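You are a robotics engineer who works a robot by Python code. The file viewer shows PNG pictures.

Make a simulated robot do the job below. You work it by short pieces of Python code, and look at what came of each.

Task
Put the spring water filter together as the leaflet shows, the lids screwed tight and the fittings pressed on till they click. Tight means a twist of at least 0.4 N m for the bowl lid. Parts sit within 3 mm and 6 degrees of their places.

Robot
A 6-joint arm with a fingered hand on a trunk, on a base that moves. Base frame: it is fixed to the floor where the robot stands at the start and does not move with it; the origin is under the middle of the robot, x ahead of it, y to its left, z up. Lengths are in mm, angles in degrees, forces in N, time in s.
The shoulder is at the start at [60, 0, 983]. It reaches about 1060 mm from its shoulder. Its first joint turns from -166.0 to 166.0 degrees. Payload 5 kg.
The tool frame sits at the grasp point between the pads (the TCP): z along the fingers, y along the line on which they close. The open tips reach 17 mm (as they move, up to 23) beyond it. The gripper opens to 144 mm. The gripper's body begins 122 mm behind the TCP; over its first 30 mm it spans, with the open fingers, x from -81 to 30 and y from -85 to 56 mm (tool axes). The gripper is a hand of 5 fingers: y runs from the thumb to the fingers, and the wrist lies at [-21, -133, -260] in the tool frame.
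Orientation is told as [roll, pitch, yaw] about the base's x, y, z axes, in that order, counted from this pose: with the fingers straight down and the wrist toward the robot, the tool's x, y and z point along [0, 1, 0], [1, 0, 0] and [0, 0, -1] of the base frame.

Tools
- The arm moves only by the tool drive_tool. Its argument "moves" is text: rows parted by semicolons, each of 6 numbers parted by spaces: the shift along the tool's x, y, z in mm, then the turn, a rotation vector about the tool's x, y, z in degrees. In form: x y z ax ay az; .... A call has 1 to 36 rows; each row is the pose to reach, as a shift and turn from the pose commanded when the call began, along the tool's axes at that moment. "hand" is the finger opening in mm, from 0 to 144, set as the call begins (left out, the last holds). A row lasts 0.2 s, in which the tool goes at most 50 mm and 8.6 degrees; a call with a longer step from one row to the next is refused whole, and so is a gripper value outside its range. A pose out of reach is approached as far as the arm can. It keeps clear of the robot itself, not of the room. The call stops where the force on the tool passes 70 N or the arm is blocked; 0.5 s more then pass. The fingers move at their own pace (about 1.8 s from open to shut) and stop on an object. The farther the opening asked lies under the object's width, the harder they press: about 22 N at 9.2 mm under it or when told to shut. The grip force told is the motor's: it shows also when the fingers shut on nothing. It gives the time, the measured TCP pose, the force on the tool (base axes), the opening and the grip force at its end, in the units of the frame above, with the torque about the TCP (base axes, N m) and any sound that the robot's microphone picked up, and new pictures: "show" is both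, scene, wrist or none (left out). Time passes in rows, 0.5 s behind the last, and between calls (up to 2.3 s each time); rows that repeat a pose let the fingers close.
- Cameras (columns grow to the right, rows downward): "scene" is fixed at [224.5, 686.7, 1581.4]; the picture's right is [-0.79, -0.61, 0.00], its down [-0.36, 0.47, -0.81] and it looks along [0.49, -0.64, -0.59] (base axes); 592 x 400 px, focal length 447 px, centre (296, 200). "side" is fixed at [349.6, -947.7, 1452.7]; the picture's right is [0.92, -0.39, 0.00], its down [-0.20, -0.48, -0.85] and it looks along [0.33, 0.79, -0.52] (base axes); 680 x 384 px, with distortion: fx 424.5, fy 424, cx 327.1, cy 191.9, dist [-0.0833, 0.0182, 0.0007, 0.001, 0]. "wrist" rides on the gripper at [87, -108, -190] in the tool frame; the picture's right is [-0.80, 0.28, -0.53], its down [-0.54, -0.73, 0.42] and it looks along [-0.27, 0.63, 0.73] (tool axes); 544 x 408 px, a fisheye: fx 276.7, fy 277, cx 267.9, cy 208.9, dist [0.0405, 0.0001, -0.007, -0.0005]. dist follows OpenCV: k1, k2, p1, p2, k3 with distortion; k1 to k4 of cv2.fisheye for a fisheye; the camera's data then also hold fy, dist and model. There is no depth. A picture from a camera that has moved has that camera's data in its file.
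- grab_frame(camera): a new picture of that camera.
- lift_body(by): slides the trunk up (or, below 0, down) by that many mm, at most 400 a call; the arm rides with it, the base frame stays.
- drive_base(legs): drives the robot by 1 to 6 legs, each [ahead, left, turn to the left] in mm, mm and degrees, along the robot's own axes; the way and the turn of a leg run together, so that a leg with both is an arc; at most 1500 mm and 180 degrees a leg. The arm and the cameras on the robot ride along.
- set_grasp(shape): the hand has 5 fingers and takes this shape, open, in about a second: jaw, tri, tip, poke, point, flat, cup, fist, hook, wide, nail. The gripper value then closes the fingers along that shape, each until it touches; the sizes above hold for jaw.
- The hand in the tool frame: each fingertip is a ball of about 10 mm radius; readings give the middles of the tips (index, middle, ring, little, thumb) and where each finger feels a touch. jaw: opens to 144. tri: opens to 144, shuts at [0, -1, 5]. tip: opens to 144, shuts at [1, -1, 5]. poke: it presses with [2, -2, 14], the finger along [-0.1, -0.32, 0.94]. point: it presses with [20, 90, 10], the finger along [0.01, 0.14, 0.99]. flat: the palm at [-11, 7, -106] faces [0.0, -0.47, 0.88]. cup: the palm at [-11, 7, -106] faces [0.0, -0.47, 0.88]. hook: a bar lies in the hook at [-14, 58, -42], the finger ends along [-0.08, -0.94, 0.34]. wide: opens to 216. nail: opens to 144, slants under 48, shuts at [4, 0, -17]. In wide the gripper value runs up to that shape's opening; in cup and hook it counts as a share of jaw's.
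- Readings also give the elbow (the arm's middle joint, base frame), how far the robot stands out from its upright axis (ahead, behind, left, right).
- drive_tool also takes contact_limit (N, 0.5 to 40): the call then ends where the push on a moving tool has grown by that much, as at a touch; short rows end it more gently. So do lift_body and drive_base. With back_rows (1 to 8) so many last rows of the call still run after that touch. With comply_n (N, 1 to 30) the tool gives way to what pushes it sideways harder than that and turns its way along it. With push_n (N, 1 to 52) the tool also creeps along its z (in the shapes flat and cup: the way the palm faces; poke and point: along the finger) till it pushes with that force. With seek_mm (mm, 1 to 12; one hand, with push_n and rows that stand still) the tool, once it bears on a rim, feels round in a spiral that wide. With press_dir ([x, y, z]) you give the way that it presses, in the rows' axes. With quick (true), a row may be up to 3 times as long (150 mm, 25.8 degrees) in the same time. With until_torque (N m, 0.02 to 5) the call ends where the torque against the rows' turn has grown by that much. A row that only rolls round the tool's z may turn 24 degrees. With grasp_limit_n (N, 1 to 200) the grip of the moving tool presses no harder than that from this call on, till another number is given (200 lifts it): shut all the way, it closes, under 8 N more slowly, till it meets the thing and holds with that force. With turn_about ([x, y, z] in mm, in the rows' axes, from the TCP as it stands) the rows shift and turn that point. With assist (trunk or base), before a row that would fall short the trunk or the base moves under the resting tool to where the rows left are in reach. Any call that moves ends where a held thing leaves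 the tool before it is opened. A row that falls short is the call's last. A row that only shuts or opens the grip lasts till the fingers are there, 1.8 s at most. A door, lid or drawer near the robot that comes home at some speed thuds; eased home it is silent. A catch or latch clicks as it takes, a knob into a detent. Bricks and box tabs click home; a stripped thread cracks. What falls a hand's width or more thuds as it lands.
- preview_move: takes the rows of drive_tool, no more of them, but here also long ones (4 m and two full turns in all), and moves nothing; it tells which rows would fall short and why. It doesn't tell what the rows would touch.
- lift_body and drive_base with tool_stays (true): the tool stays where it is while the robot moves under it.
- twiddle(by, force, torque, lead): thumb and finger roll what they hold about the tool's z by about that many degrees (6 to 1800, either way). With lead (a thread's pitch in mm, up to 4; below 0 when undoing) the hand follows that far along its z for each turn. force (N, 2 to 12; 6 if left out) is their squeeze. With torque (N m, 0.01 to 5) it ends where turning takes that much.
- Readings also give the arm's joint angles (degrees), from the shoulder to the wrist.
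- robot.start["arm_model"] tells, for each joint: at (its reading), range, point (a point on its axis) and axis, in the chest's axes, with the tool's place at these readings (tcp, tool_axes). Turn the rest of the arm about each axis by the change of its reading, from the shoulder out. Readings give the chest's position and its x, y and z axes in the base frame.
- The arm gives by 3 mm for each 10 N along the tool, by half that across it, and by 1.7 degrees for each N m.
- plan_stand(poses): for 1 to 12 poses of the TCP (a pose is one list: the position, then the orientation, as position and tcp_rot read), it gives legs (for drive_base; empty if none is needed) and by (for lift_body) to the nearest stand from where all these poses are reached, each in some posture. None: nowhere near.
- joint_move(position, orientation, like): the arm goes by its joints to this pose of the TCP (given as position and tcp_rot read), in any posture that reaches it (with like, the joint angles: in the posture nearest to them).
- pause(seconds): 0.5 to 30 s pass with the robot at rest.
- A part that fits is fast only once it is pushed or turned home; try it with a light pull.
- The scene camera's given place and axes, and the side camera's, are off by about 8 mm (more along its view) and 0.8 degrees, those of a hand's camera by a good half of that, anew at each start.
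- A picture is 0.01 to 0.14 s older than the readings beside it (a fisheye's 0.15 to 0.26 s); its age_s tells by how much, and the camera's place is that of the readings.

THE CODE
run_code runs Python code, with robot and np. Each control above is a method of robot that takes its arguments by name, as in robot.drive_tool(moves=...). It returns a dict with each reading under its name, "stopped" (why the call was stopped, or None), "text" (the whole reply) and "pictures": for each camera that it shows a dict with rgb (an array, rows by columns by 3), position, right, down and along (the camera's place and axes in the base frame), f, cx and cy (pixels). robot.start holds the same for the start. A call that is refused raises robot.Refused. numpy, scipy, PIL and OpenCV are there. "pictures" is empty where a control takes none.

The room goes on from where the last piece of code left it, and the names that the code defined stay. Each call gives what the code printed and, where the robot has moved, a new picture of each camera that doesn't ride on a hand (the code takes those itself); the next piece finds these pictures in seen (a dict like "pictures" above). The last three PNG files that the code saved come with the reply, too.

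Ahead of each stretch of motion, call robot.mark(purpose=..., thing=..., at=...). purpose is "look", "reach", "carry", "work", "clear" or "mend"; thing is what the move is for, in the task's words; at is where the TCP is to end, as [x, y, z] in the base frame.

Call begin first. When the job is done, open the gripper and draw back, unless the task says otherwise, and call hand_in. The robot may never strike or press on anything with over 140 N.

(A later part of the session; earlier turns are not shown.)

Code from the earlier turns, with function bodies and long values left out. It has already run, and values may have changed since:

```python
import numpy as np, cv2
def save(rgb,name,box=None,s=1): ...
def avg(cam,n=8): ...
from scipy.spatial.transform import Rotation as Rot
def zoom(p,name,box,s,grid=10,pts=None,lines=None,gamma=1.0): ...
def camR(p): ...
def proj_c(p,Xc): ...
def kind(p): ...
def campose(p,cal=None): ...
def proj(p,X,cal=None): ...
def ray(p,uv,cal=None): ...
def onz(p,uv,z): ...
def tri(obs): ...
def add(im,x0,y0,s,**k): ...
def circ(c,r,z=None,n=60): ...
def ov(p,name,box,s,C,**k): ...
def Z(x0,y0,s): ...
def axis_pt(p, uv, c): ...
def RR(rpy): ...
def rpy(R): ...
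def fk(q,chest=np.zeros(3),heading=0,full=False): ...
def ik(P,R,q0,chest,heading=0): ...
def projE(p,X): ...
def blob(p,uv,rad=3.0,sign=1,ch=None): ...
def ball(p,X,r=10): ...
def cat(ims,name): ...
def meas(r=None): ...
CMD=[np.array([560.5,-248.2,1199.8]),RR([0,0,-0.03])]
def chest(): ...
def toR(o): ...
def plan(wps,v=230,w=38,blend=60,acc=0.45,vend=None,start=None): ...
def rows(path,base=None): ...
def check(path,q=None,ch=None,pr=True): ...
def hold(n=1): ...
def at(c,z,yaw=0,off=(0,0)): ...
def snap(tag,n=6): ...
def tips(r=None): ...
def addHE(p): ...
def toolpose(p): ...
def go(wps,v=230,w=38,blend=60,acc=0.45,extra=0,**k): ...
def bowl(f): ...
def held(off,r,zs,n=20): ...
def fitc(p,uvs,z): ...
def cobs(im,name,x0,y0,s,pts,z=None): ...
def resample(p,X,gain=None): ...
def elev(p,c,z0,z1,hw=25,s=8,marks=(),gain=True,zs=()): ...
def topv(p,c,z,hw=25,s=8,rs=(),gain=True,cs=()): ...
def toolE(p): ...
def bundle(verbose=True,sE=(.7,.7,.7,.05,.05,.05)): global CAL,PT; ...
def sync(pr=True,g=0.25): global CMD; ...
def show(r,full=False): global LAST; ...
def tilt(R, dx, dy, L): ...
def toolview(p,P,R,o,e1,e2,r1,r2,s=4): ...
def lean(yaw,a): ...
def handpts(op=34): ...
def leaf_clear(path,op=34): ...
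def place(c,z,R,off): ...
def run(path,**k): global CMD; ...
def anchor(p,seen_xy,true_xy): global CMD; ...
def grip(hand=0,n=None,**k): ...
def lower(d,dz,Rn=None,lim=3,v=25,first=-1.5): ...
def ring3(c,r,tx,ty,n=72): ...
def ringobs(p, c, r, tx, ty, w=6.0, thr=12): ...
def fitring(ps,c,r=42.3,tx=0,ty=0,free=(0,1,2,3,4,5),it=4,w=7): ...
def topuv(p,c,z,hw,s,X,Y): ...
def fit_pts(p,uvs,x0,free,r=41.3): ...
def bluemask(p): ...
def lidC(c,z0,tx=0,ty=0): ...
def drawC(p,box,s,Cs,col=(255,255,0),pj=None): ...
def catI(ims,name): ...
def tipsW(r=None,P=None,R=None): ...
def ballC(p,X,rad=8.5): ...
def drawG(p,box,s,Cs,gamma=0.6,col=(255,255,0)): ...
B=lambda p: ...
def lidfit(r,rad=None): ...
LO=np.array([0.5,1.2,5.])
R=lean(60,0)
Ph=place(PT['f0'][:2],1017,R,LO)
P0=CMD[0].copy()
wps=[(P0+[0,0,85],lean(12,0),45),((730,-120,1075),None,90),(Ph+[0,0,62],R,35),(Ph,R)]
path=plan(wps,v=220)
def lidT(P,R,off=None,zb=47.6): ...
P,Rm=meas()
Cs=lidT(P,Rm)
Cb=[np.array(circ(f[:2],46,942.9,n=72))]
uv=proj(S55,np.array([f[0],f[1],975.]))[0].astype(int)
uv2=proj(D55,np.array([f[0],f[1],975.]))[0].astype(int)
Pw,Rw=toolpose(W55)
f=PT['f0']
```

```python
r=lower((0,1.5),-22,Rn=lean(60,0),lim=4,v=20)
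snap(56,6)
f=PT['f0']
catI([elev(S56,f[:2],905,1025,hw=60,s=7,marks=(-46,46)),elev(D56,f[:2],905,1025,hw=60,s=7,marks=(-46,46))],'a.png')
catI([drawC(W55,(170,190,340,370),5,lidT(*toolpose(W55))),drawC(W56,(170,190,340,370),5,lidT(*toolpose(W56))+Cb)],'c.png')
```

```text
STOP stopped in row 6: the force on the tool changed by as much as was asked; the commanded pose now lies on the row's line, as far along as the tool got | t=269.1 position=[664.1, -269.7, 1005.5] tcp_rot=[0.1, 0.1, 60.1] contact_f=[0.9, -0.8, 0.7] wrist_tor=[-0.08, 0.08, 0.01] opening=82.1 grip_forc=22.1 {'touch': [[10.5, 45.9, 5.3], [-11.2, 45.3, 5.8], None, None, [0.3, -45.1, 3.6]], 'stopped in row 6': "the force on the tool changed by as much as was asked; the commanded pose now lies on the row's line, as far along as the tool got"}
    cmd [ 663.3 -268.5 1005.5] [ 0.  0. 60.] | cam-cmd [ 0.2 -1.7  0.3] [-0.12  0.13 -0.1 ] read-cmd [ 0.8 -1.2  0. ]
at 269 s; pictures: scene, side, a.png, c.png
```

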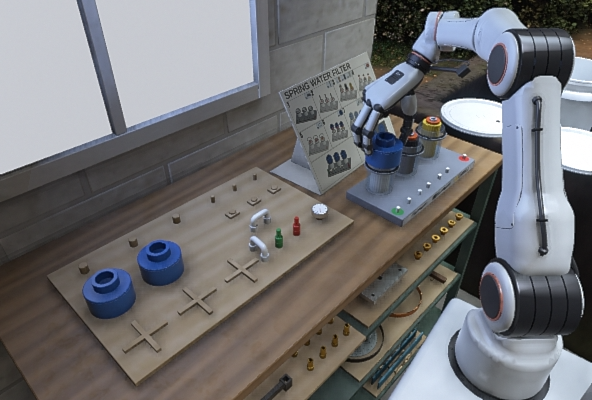

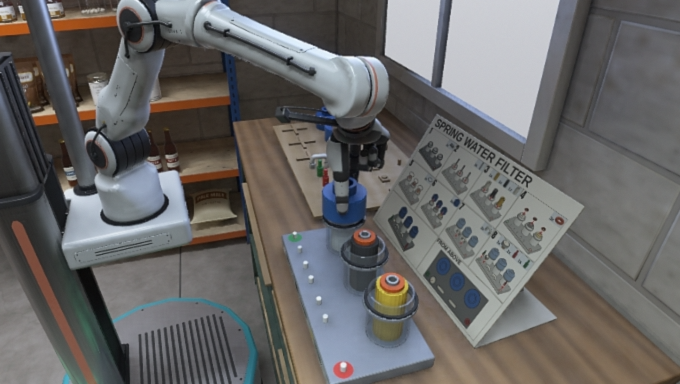

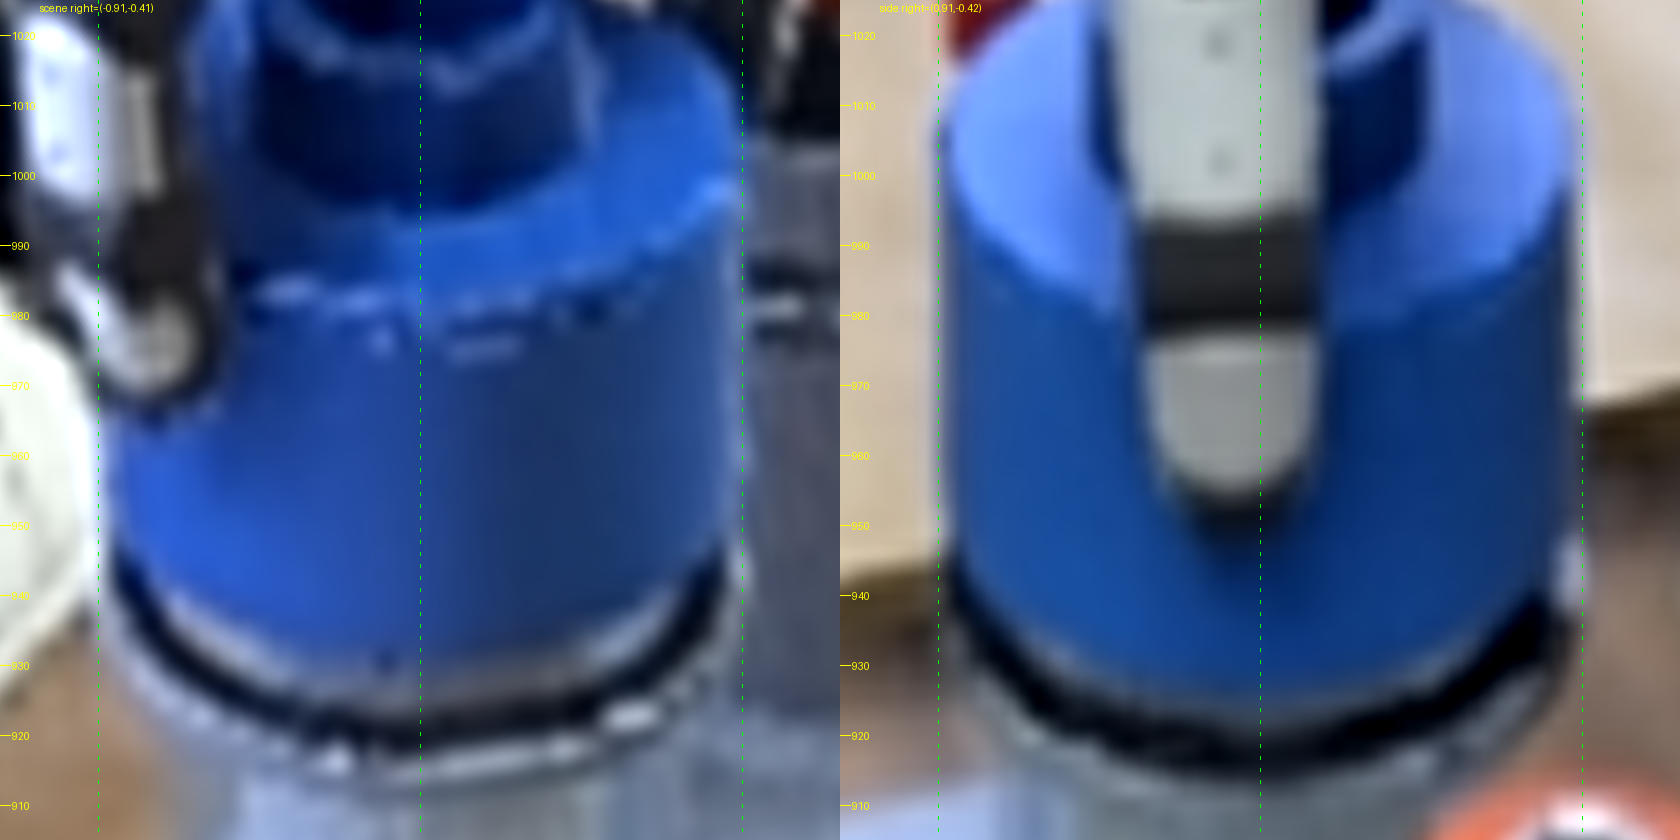

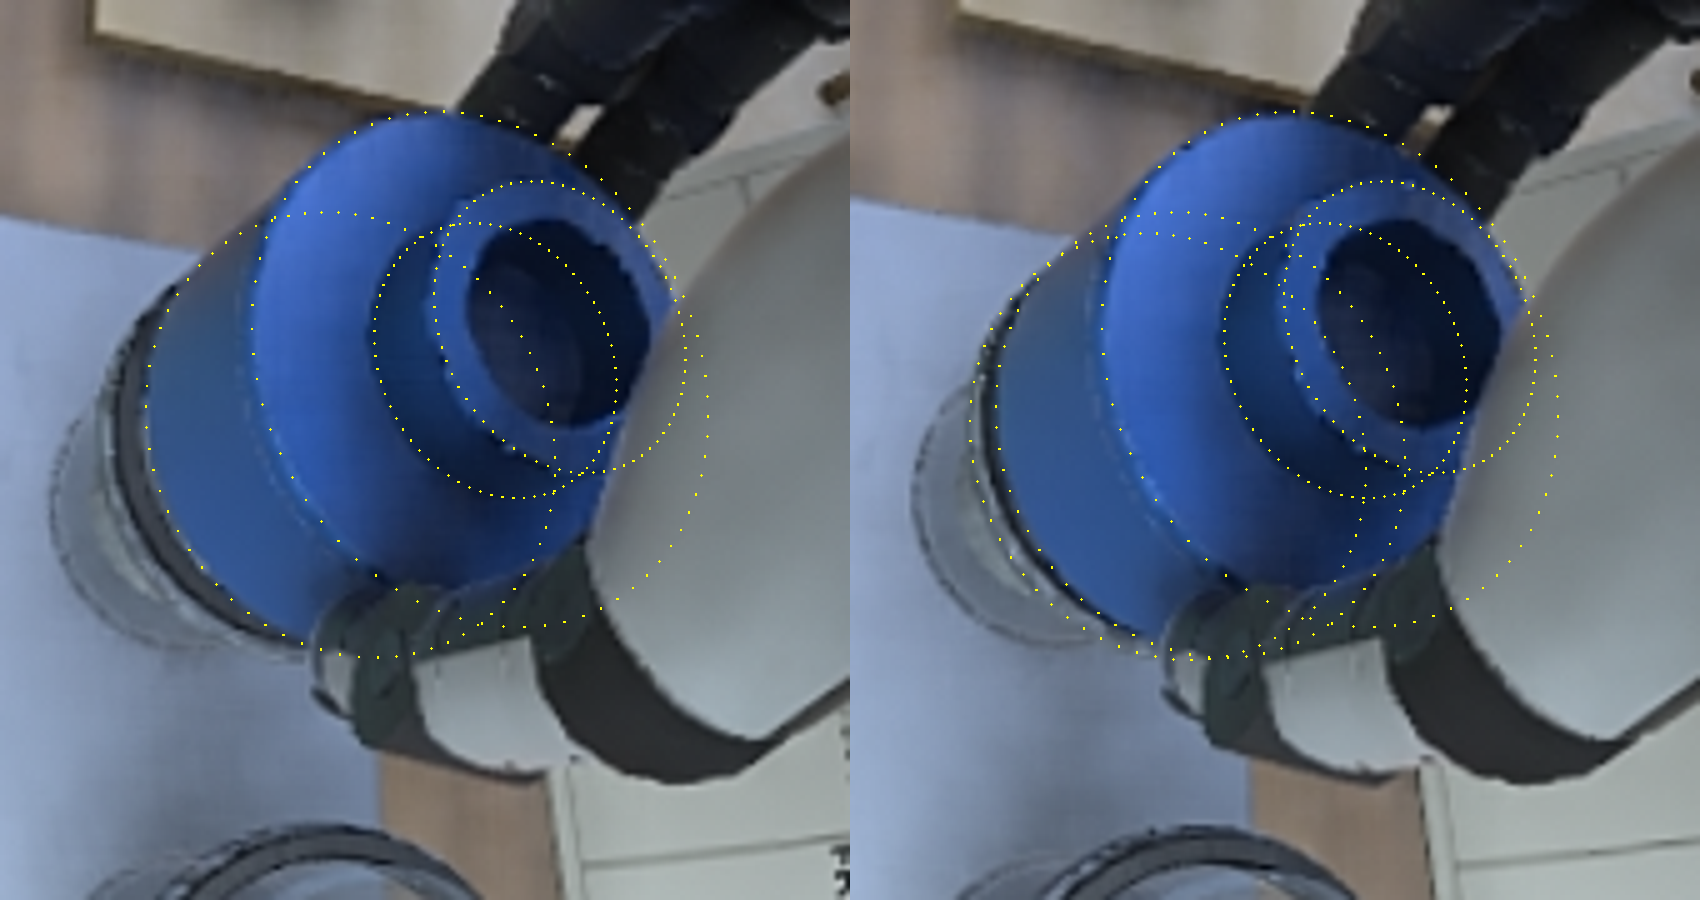

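```python
def turn(deg,step=8,push=7,tq=0.3,ease=True,shift=(0,0),**k):
    """clockwise seen from above by deg about the held lid's axis"""
    global CMD
    P0,R0=CMD[0].copy(),CMD[1].copy()
    ax=P0+R0@(LO*[1,1,0])
    n=int(np.ceil(abs(deg)/step))
    if ease and n>=5:
        n+=1; w=np.ones(n); w[0]=w[-1]=0.5
    else: w=np.ones(n)
    A=np.cumsum(w)/w.sum()*deg
    def pose(a,s):
        Rz=Rot.from_euler('z',-a,degrees=True).as_matrix()
        return (ax+Rz@(P0-ax)+s*np.array([shift[0],shift[1],0]),Rz@R0)
    path=[pose(a,min(1,(i+1)/3)) for i,a in enumerate(A)]
    kw=dict(k)
    if push: kw['push_n']=push
    if tq: kw['until_torque']=tq
    r=robot.drive_tool(moves=rows(path),**kw); show(r)
    Pm,Rm=meas(r)
    a=deg
    if r['stopped']:
        a=-np.degrees(Rot.from_matrix(Rm@R0.T).as_rotvec()[2]); 
        if deg>0 and a<-20: a+=360
    p,R=pose(a,1); 
    if push: p[2]=Pm[2]
    CMD=[p,R]; print('    turned %.1f'%a,'yaw',rpy(R).round(1),'read-cmd',(Pm-p).round(1),np.degrees(Rot.from_matrix(Rm@R.T).as_rotvec()).round(2),'tips',r['fingertips'][:2],r['fingertips'][4])
    return r
robot.mark(purpose='work',thing='first lid',at=[663,-269,1000])
r=turn(120,step=8,push=7,tq=0.3)
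print(r['text'])
snap(57,4)
catI([elev(S57,f[:2],905,1025,hw=60,s=7,marks=(-46,46)),elev(D57,f[:2],905,1025,hw=60,s=7,marks=(-46,46))],'a.png')
catI([drawC(W56,(170,190,340,370),5,lidT(*toolpose(W56))),drawC(W57,(170,190,340,370),5,lidT(*toolpose(W57))+Cb)],'c.png')
```

```text
ok | t=272.8 position=[662.4, -268.4, 1004.8] tcp_rot=[0.0, -0.1, -59.9] contact_f=[-2.2, -4.0, 4.2] wrist_tor=[0.03, 0.02, 0.05] opening=82.2 grip_forc=22.2 {'touch': [[10.3, 45.0, 4.4], [-12.0, 45.2, 4.8], None, None, [-2.6, -45.6, 4.4]]}
    turned 120.0 yaw [  0.    0.1 -60. ] read-cmd [-0.2 -1.6  0. ] [-0.14 -0.06  0.13] tips [[12.1, 51.9, 6.4], [-13.1, 51.8, 5.4]] [-1.3, -53.0, 3.8]
t: 272.8
position: [662.4, -268.4, 1004.8]
tcp_rot: [0.0, -0.1, -59.9]
contact_force: [-2.2, -4.0, 4.2]
wrist_torque: [0.03, 0.02, 0.05]
opening: 82.2
grip_force: 22.2
shape: tri
fingertips: [[12.1, 51.9, 6.4], [-13.1, 51.8, 5.4], [-34.9, -5.8, -92.9], [-52.3, -7.7, -100.1], [-1.3, -53.0, 3.8]]
touch: [[10.3, 45.0, 4.4], [-12.0, 45.2, 4.8], -, -, [-2.6, -45.6, 4.4]]
joint angles: [35.0, -1.1, 0.0, 115.3, -37.0, 39.7, 32.7]
elbow: [253.5, 59.4, 1399.3]
joints allow a turn about the tool's z of: [140.0, -10.0]
trunk travel left (down, up): [-452.0, 138.0]
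robot x, y, heading: [168.8, 85.8, 0.1]
stands out: [556.0, 319.0, 319.0, 445.0]
chest position: [170.0, 80.0, 1043.3]
chest axes: [[1.0, -0.0001, -0.0001], [0.0001, 1.0, 0.0004], [0.0001, -0.0004, 1.0]]
at 273 s; pictures: scene, side, a.png, c.png
```

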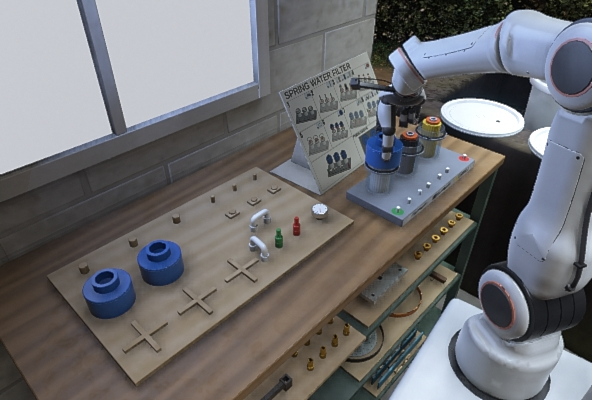

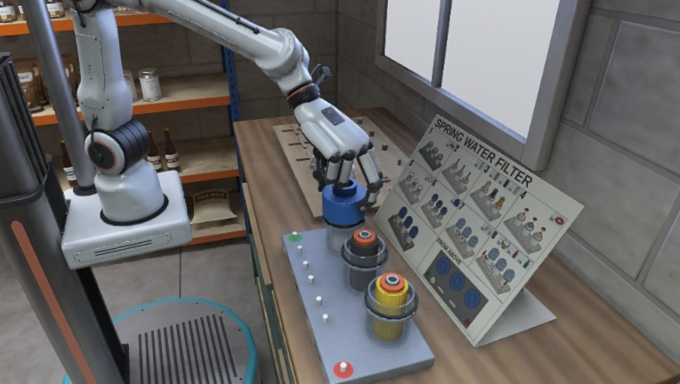

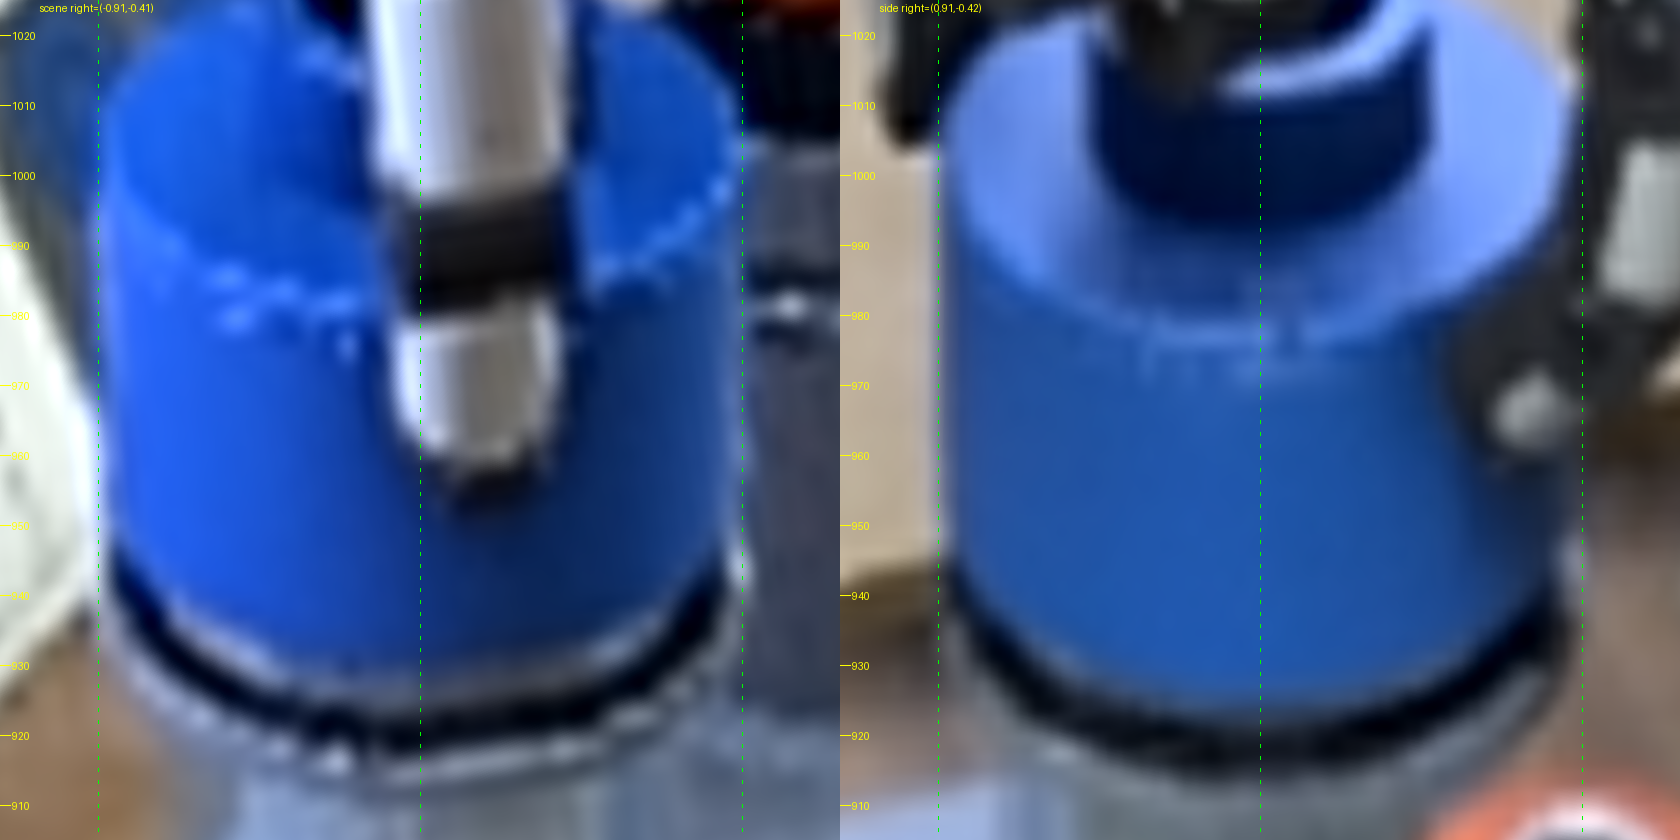

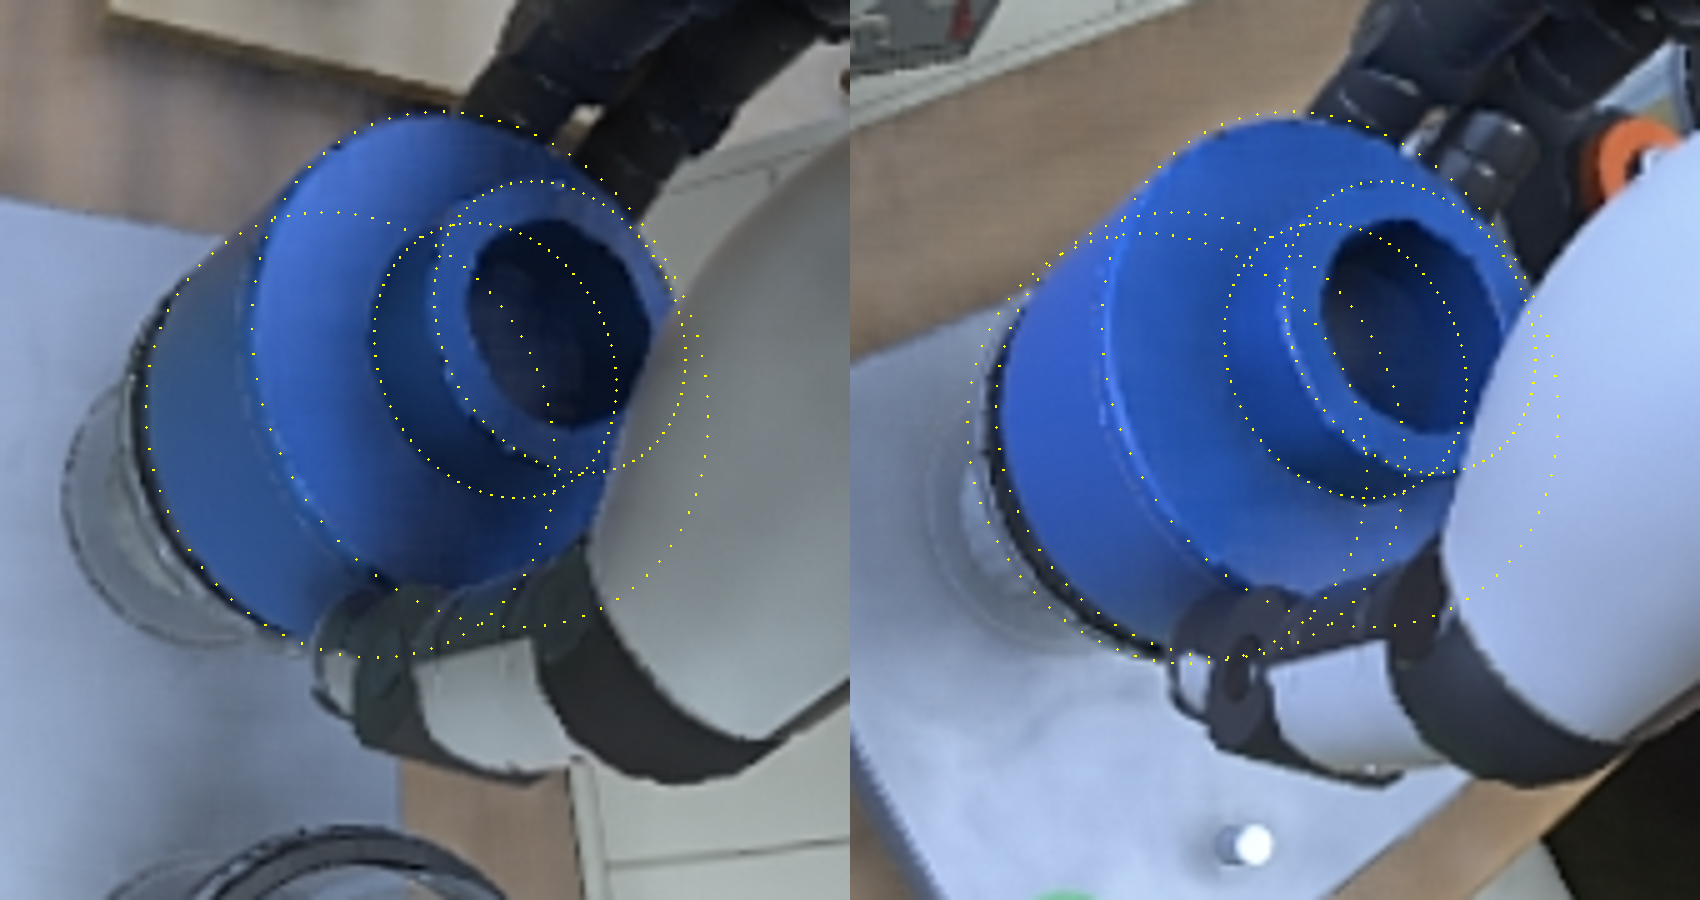

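```python
LO=np.array([0.9,0.55,5.])
r=turn(120,step=8,push=7,tq=0.3,shift=(-0.6,-1.1))
print(r['joint angles'],r["joints allow a turn about the tool's z of"])
snap(58,4)
catI([elev(S58,f[:2],905,1025,hw=60,s=7,marks=(-46,46)),elev(D58,f[:2],905,1025,hw=60,s=7,marks=(-46,46))],'a.png')
catI([drawC(W56,(170,190,340,370),5,lidT(*toolpose(W56))),drawC(W58,(170,190,340,370),5,lidT(*toolpose(W58))+Cb)],'c.png')
```

```text
ok | t=276.3 position=[662.7, -267.5, 1003.9] tcp_rot=[0.2, -0.1, -179.8] contact_f=[-1.5, 1.0, 5.5] wrist_tor=[0.01, 0.09, 0.05] opening=81.8 grip_forc=22.0 {'touch': [[11.0, 44.9, 5.2], [-12.4, 43.9, 5.0], None, None, [0.2, -45.1, 3.7]]}
    turned 120.0 yaw [  0.    0.1 180. ] read-cmd [-0.9 -0.5  0. ] [-0.18  0.15  0.23] tips [[12.1, 51.9, 6.4], [-12.3, 51.1, 6.4]] [0.9, -52.9, 3.4]
[29.8, 36.5, 0.0, 64.6, -75.9, 143.9, 91.5] [20.0, -130.0]
at 276 s; pictures: scene, side, a.png, c.png
```

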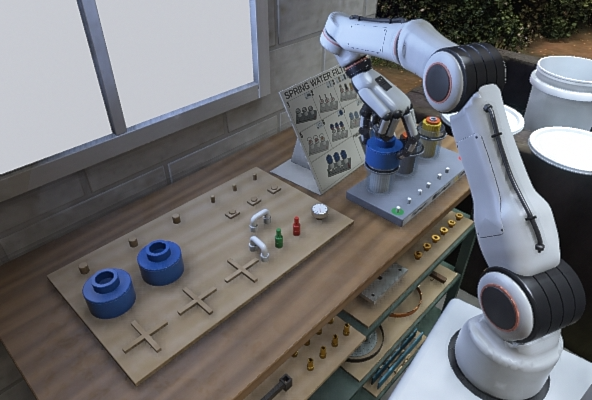

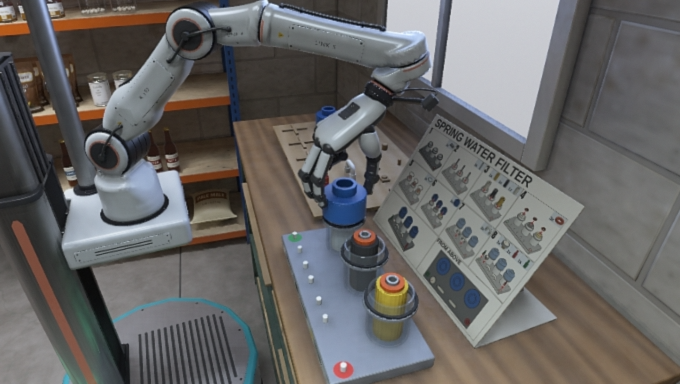

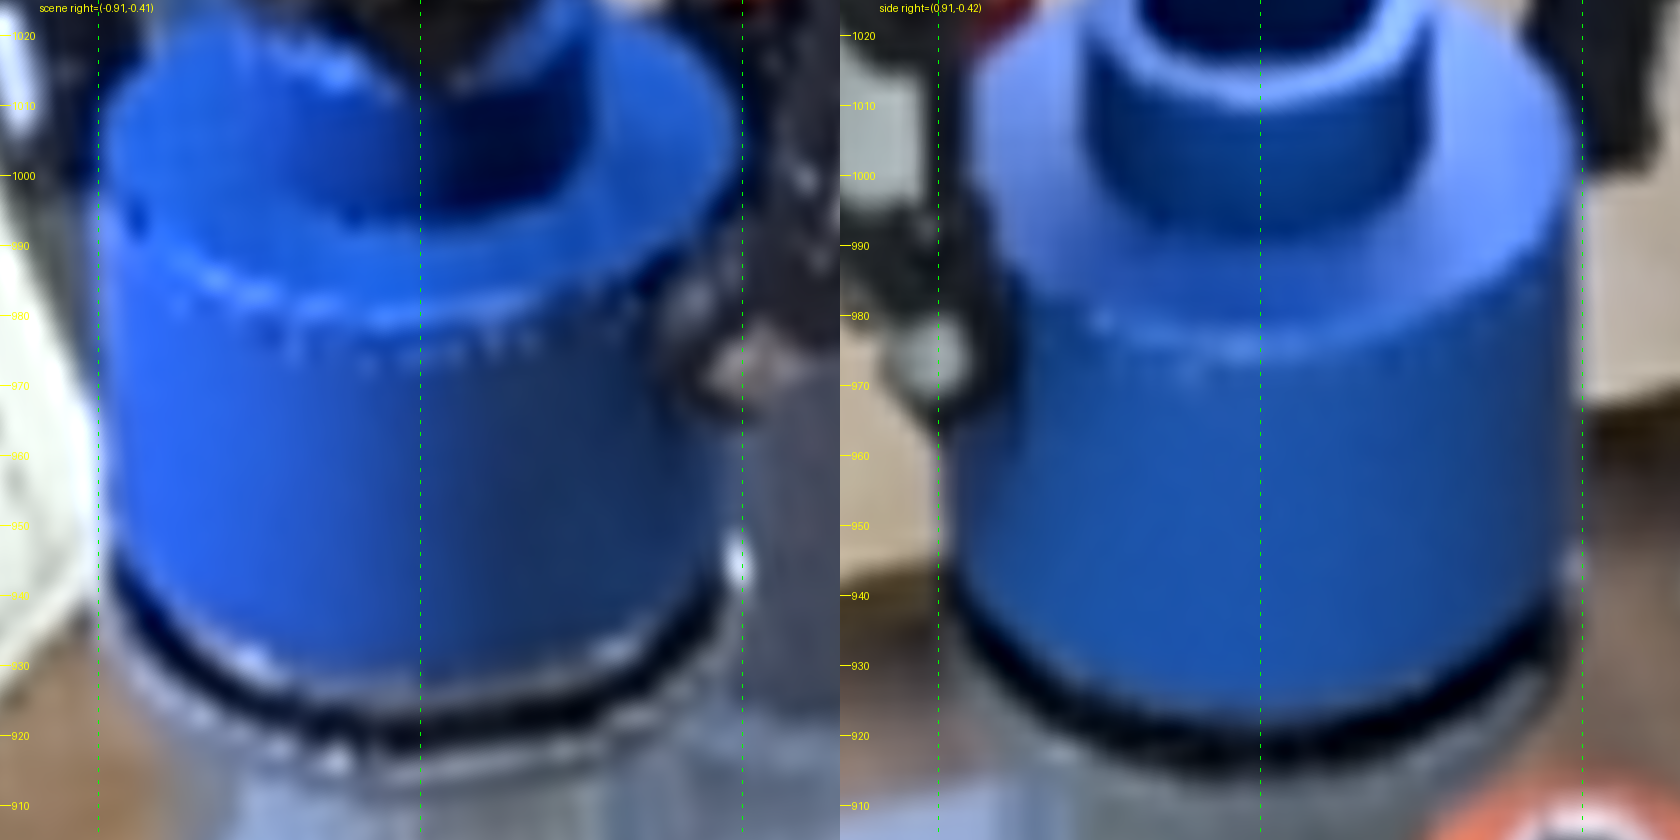

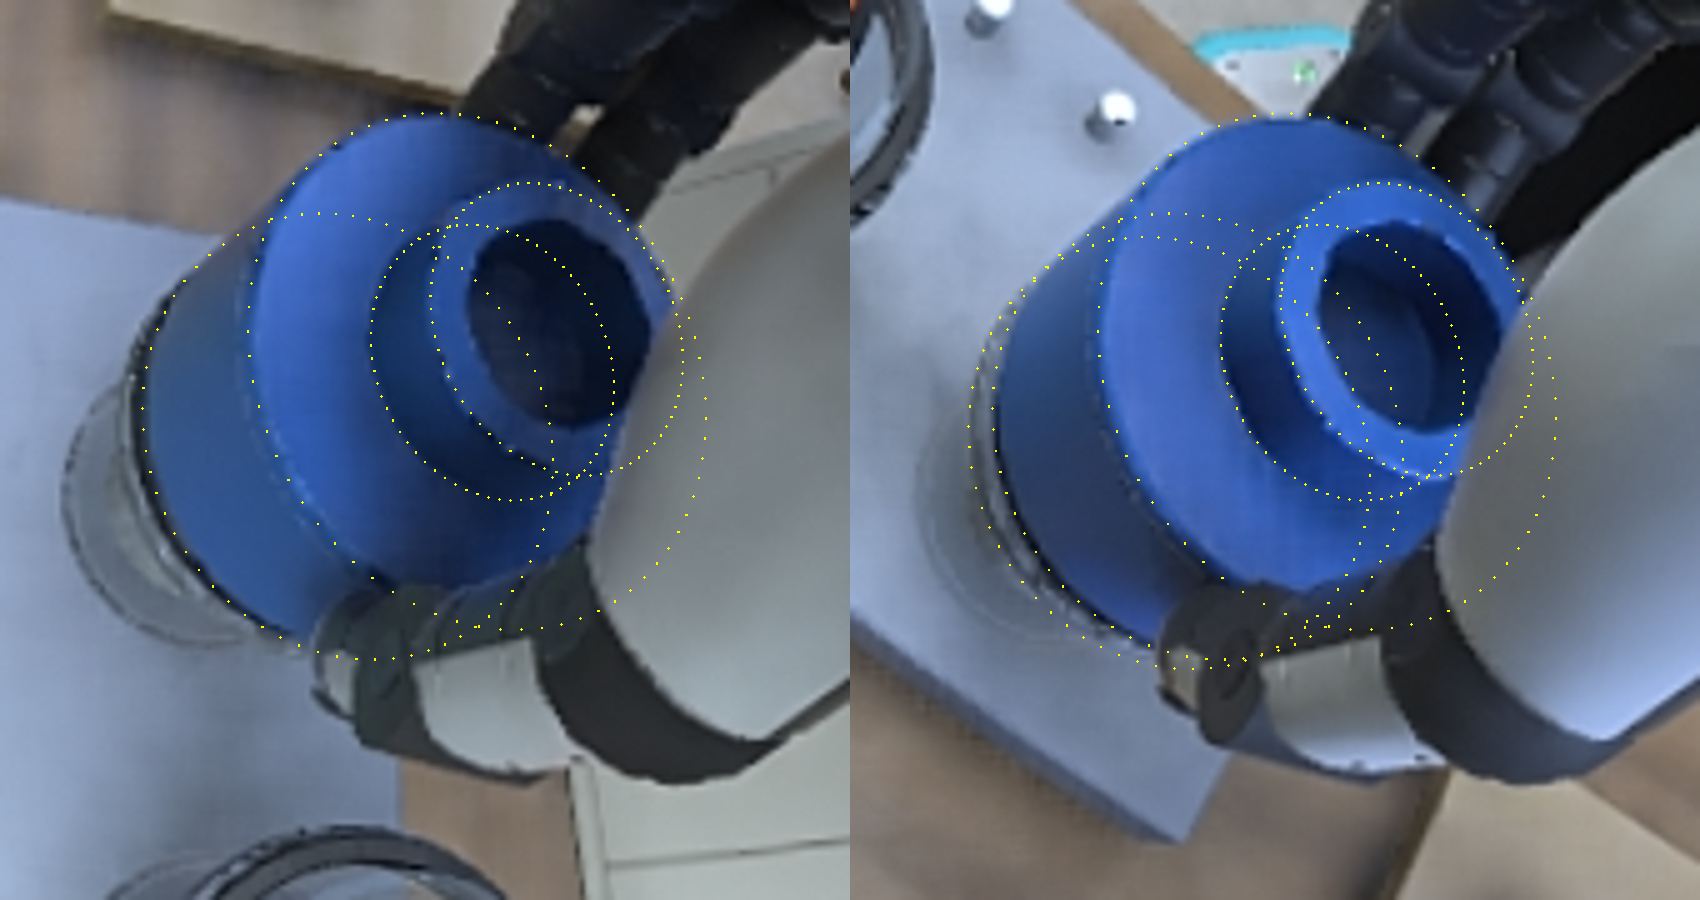

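```python
def rollrows(P,y0,y1,step):
    d=y1-y0; n=int(np.ceil(abs(d)/step)); 
    w=np.ones(n+1); w[-1]=0.4; w[-2]=0.8; w[0]=0.8
    return [(P.copy(),lean(y0+a,0)) for a in np.cumsum(w)/w.sum()*d]
def rows_roll(path,yaws,y0):
    """rows for level poses with unwrapped yaw (turn may pass 180 deg)"""
    P0,R0=CMD
    return '; '.join(' '.join('%.2f'%a for a in [*(R0.T@(p-P0)),0,0,-(y-y0)]) for (p,_),y in zip(path,yaws))
def back(ycur,ynew,op=116,dz=2.,step=14,lift=0):
    global CMD
    P0,R0=CMD[0].copy(),CMD[1].copy(); ax=P0+R0@(LO*[1,1,0])
    Rz=lambda a:Rot.from_euler('z',a,degrees=True).as_matrix()
    Pn=ax-(Rz(ynew-ycur)@R0)@(LO*[1,1,0])+[0,0,dz]
    L=[(P0,ycur)]
    if lift:
        L+=[((P0+Pn)/2+[0,0,lift*0.45],ycur+5),(Pn+[0,0,lift],ycur+13)]; ya=ycur+13; yb=ynew-12; Pm=Pn+[0,0,lift]
    else:
        L+=[(Pn,ycur+7)]; ya=ycur+7; yb=ynew-5; Pm=Pn
    n=int(np.ceil((yb-ya)/step)); L+=[(Pm,y) for y in np.linspace(ya,yb,n+1)[1:]]
    if lift: L+=[(Pn+[0,0,lift*0.55],ynew-4),(Pn+[0,0,lift*0.12],ynew),(Pn,ynew)]
    else: L+=[(Pn,ynew)]
    mv='; '.join(' '.join('%.2f'%a for a in [*(R0.T@(p-P0)),0,0,-(y-ycur)]) for p,y in L)
    return mv,(Pn,Rz(ynew-ycur)@R0)
mv,end=back(-180,60)
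print(mv)
pv=robot.preview_move(moves=mv); print(pv['text'])
```

```text
0.00 0.00 0.00 0.00 0.00 0.00; 1.83 0.04 -2.00 0.00 0.00 -7.00; 1.83 0.04 -2.00 0.00 0.00 -20.41; 1.83 0.04 -2.00 0.00 0.00 -33.82; 1.83 0.04 -2.00 0.00 0.00 -47.24; 1.83 0.04 -2.00 0.00 0.00 -60.65; 1.83 0.04 -2.00 0.00 0.00 -74.06; 1.83 0.04 -2.00 0.00 0.00 -87.47; 1.83 0.04 -2.00 0.00 0.00 -100.88; 1.83 0.04 -2.00 0.00 0.00 -114.29; 1.83 0.04 -2.00 0.00 0.00 -127.71; 1.83 0.04 -2.00 0.00 0.00 -141.12; 1.83 0.04 -2.00 0.00 0.00 -154.53; 1.83 0.04 -2.00 0.00 0.00 -167.94; 1.83 0.04 -2.00 0.00 0.00 -181.35; 1.83 0.04 -2.00 0.00 0.00 -194.76; 1.83 0.04 -2.00 0.00 0.00 -208.18; 1.83 0.04 -2.00 0.00 0.00 -221.59; 1.83 0.04 -2.00 0.00 0.00 -235.00; 1.83 0.04 -2.00 0.00 0.00 -240.00
every row is in reach
fingertips at the last pose, as now bent (base frame): [[679.0, -217.0, 996.0], [700.0, -230.0, 996.0], [690.0, -291.0, 1094.0], [704.0, -301.0, 1101.0], [636.0, -313.0, 997.0]]
at 276 s; pictures: scene, side
```

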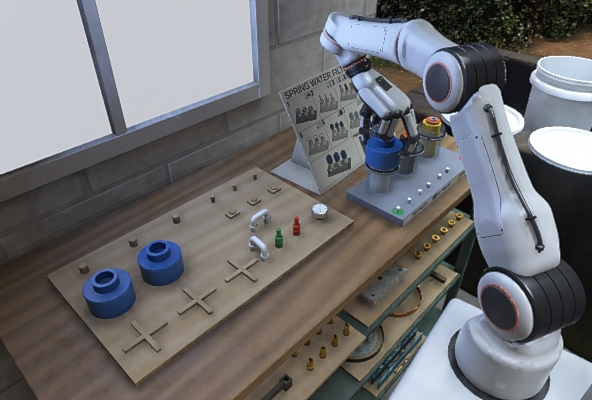

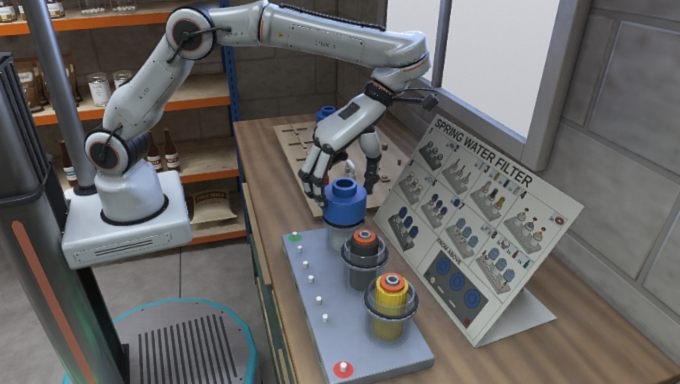

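```python
def doback(ycur,ynew,op=116,**k):
    global CMD
    mv,end=back(ycur,ynew,op,**k)
    r=robot.drive_tool(moves=mv,hand=op); show(r)
    CMD=[end[0].copy(),end[1].copy()]
    if r['stopped']: CMD=list(meas(r))
    else: CMD[0][2]=meas(r)[0][2]
    sync(True,0.0)
    return r
robot.mark(purpose='reach',thing='first lid (new grip for the next stroke)',at=[663,-269,1004])
r=doback(-180,60)
snap(59,4)
catI([elev(S59,f[:2],905,1025,hw=60,s=7,marks=(-46,46)),elev(D59,f[:2],905,1025,hw=60,s=7,marks=(-46,46))],'a.png')
catI([drawC(W56,(170,190,340,370),5,lidT(*toolpose(W56))),drawC(W59,(170,190,340,370),5,lidT(*toolpose(W59))+Cb)],'c.png')
```

```text
ok | t=283.7 position=[663.7, -268.7, 1001.3] tcp_rot=[0.0, -0.3, 60.0] contact_f=[0.2, 1.0, 0.6] wrist_tor=[0.04, 0.01, 0.02] opening=117.0 grip_forc=0.0 {}
    cmd [ 663.5 -268.9 1001.3] [ 0.02  0.05 59.97] | cam-cmd [ 0.7  1.  -0.1] [ 0.33 -0.27  0.06] read-cmd [0.2 0.2 0. ]
at 284 s; pictures: scene, side, a.png, c.png
```

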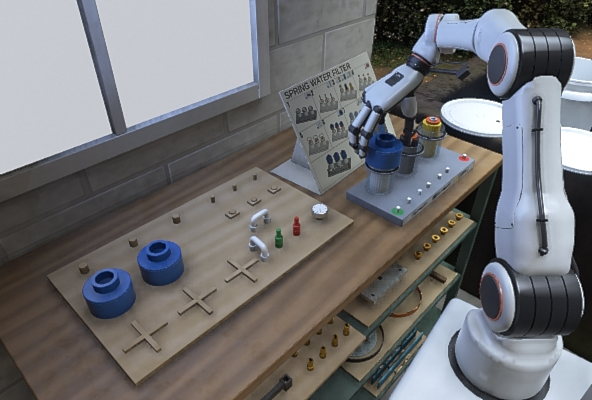

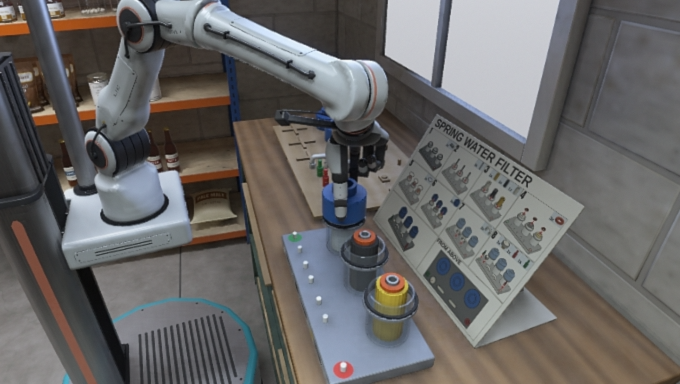

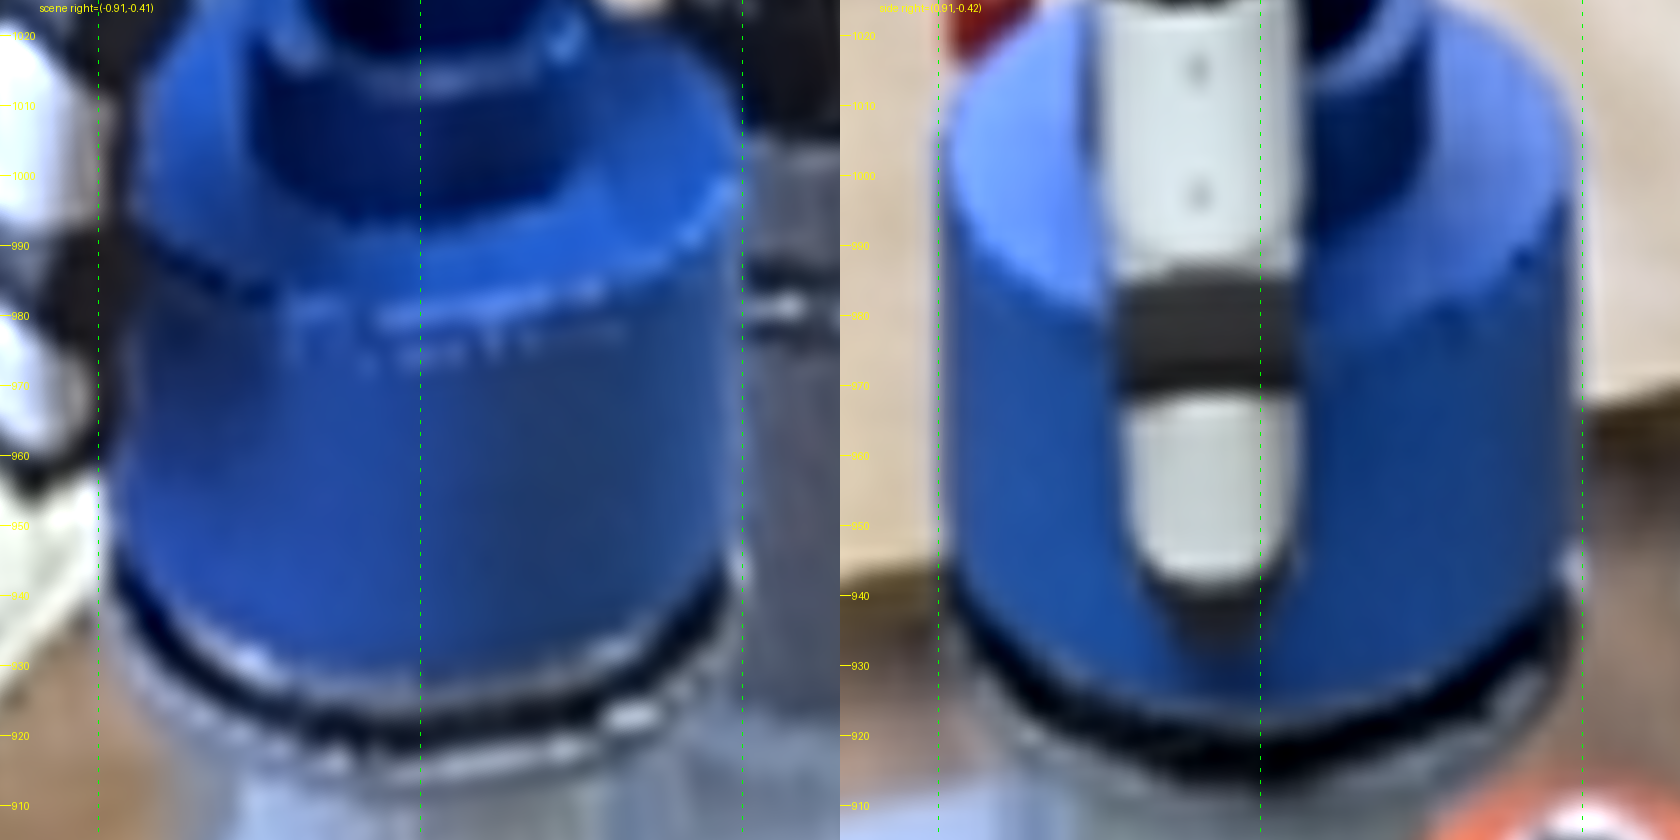

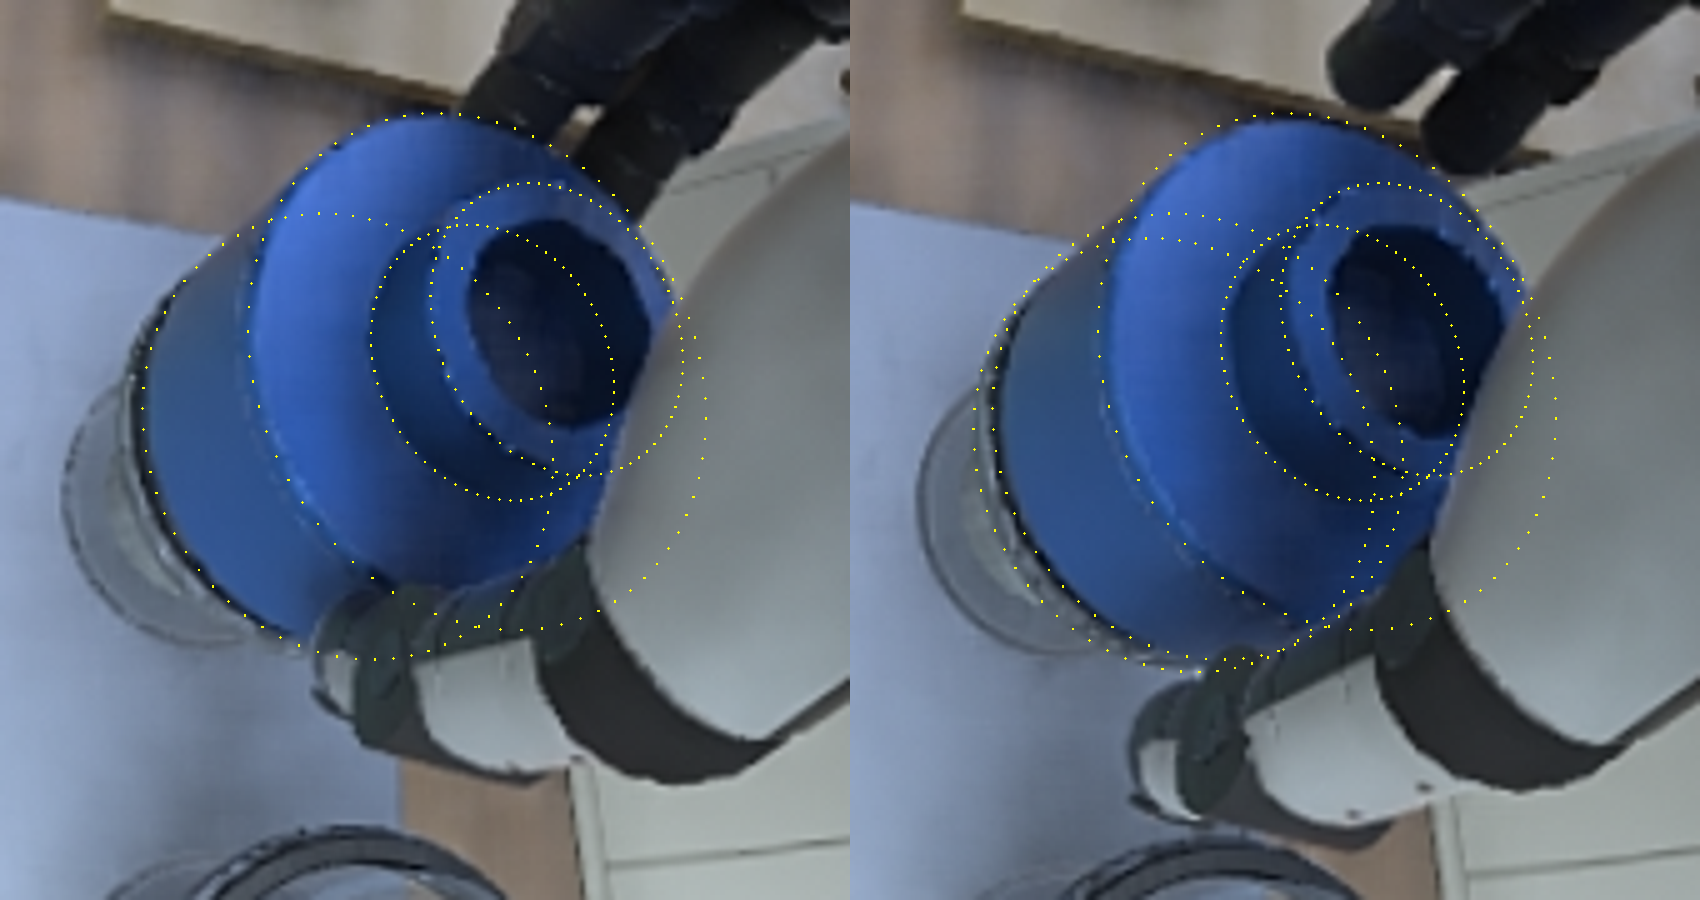

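```python
robot.mark(purpose='work',thing='first lid',at=[663,-268,999])
Pn=CMD[0]+[0,-0.8,0]
r=run([(Pn,CMD[1])]*4,hand=0); print(r['fingertips'],lidfit(r))
r=turn(240,step=8,push=6,tq=0.25)
snap(60,4)
catI([elev(S60,f[:2],905,1025,hw=60,s=7,marks=(-46,46)),elev(D60,f[:2],905,1025,hw=60,s=7,marks=(-46,46))],'a.png')
```

```text
ok | t=286.0 position=[663.0, -267.6, 1002.1] tcp_rot=[0.0, -0.3, 60.1] contact_f=[-1.1, 0.4, 0.1] wrist_tor=[-0.05, 0.03, 0.01] opening=83.9 grip_forc=22.2 {'mean force': [-0.34, 1.13, -0.1], 'touch': [[10.1, 45.1, 5.5], [-9.4, 45.0, 5.4], None, None, [1.6, -45.0, 3.6]]}
[[13.5, 50.8, 6.4], [-12.5, 51.3, 5.4], [-34.6, -9.3, -88.1], [-50.9, -9.7, -96.6], [1.1, -53.4, 4.7]] (array([-0.49, -0.37]), np.float64(53.05069451505718))
ok | t=292.6 position=[663.7, -267.8, 999.2] tcp_rot=[0.5, -0.1, -179.5] contact_f=[-2.3, -1.5, 8.0] wrist_tor=[0.01, 0.25, 0.05] opening=82.1 grip_forc=21.7 {'touch': [[10.7, 44.9, 6.4], [-9.6, 44.3, 5.0], None, None, [-0.1, -45.5, 4.3]]}
    turned 240.0 yaw [  0.    0.1 180. ] read-cmd [0.1 0.  0. ] [-0.48  0.15  0.53] tips [[13.5, 50.8, 6.4], [-13.0, 51.5, 5.3]] [0.5, -52.6, 4.2]
at 293 s; pictures: scene, side, a.png
```

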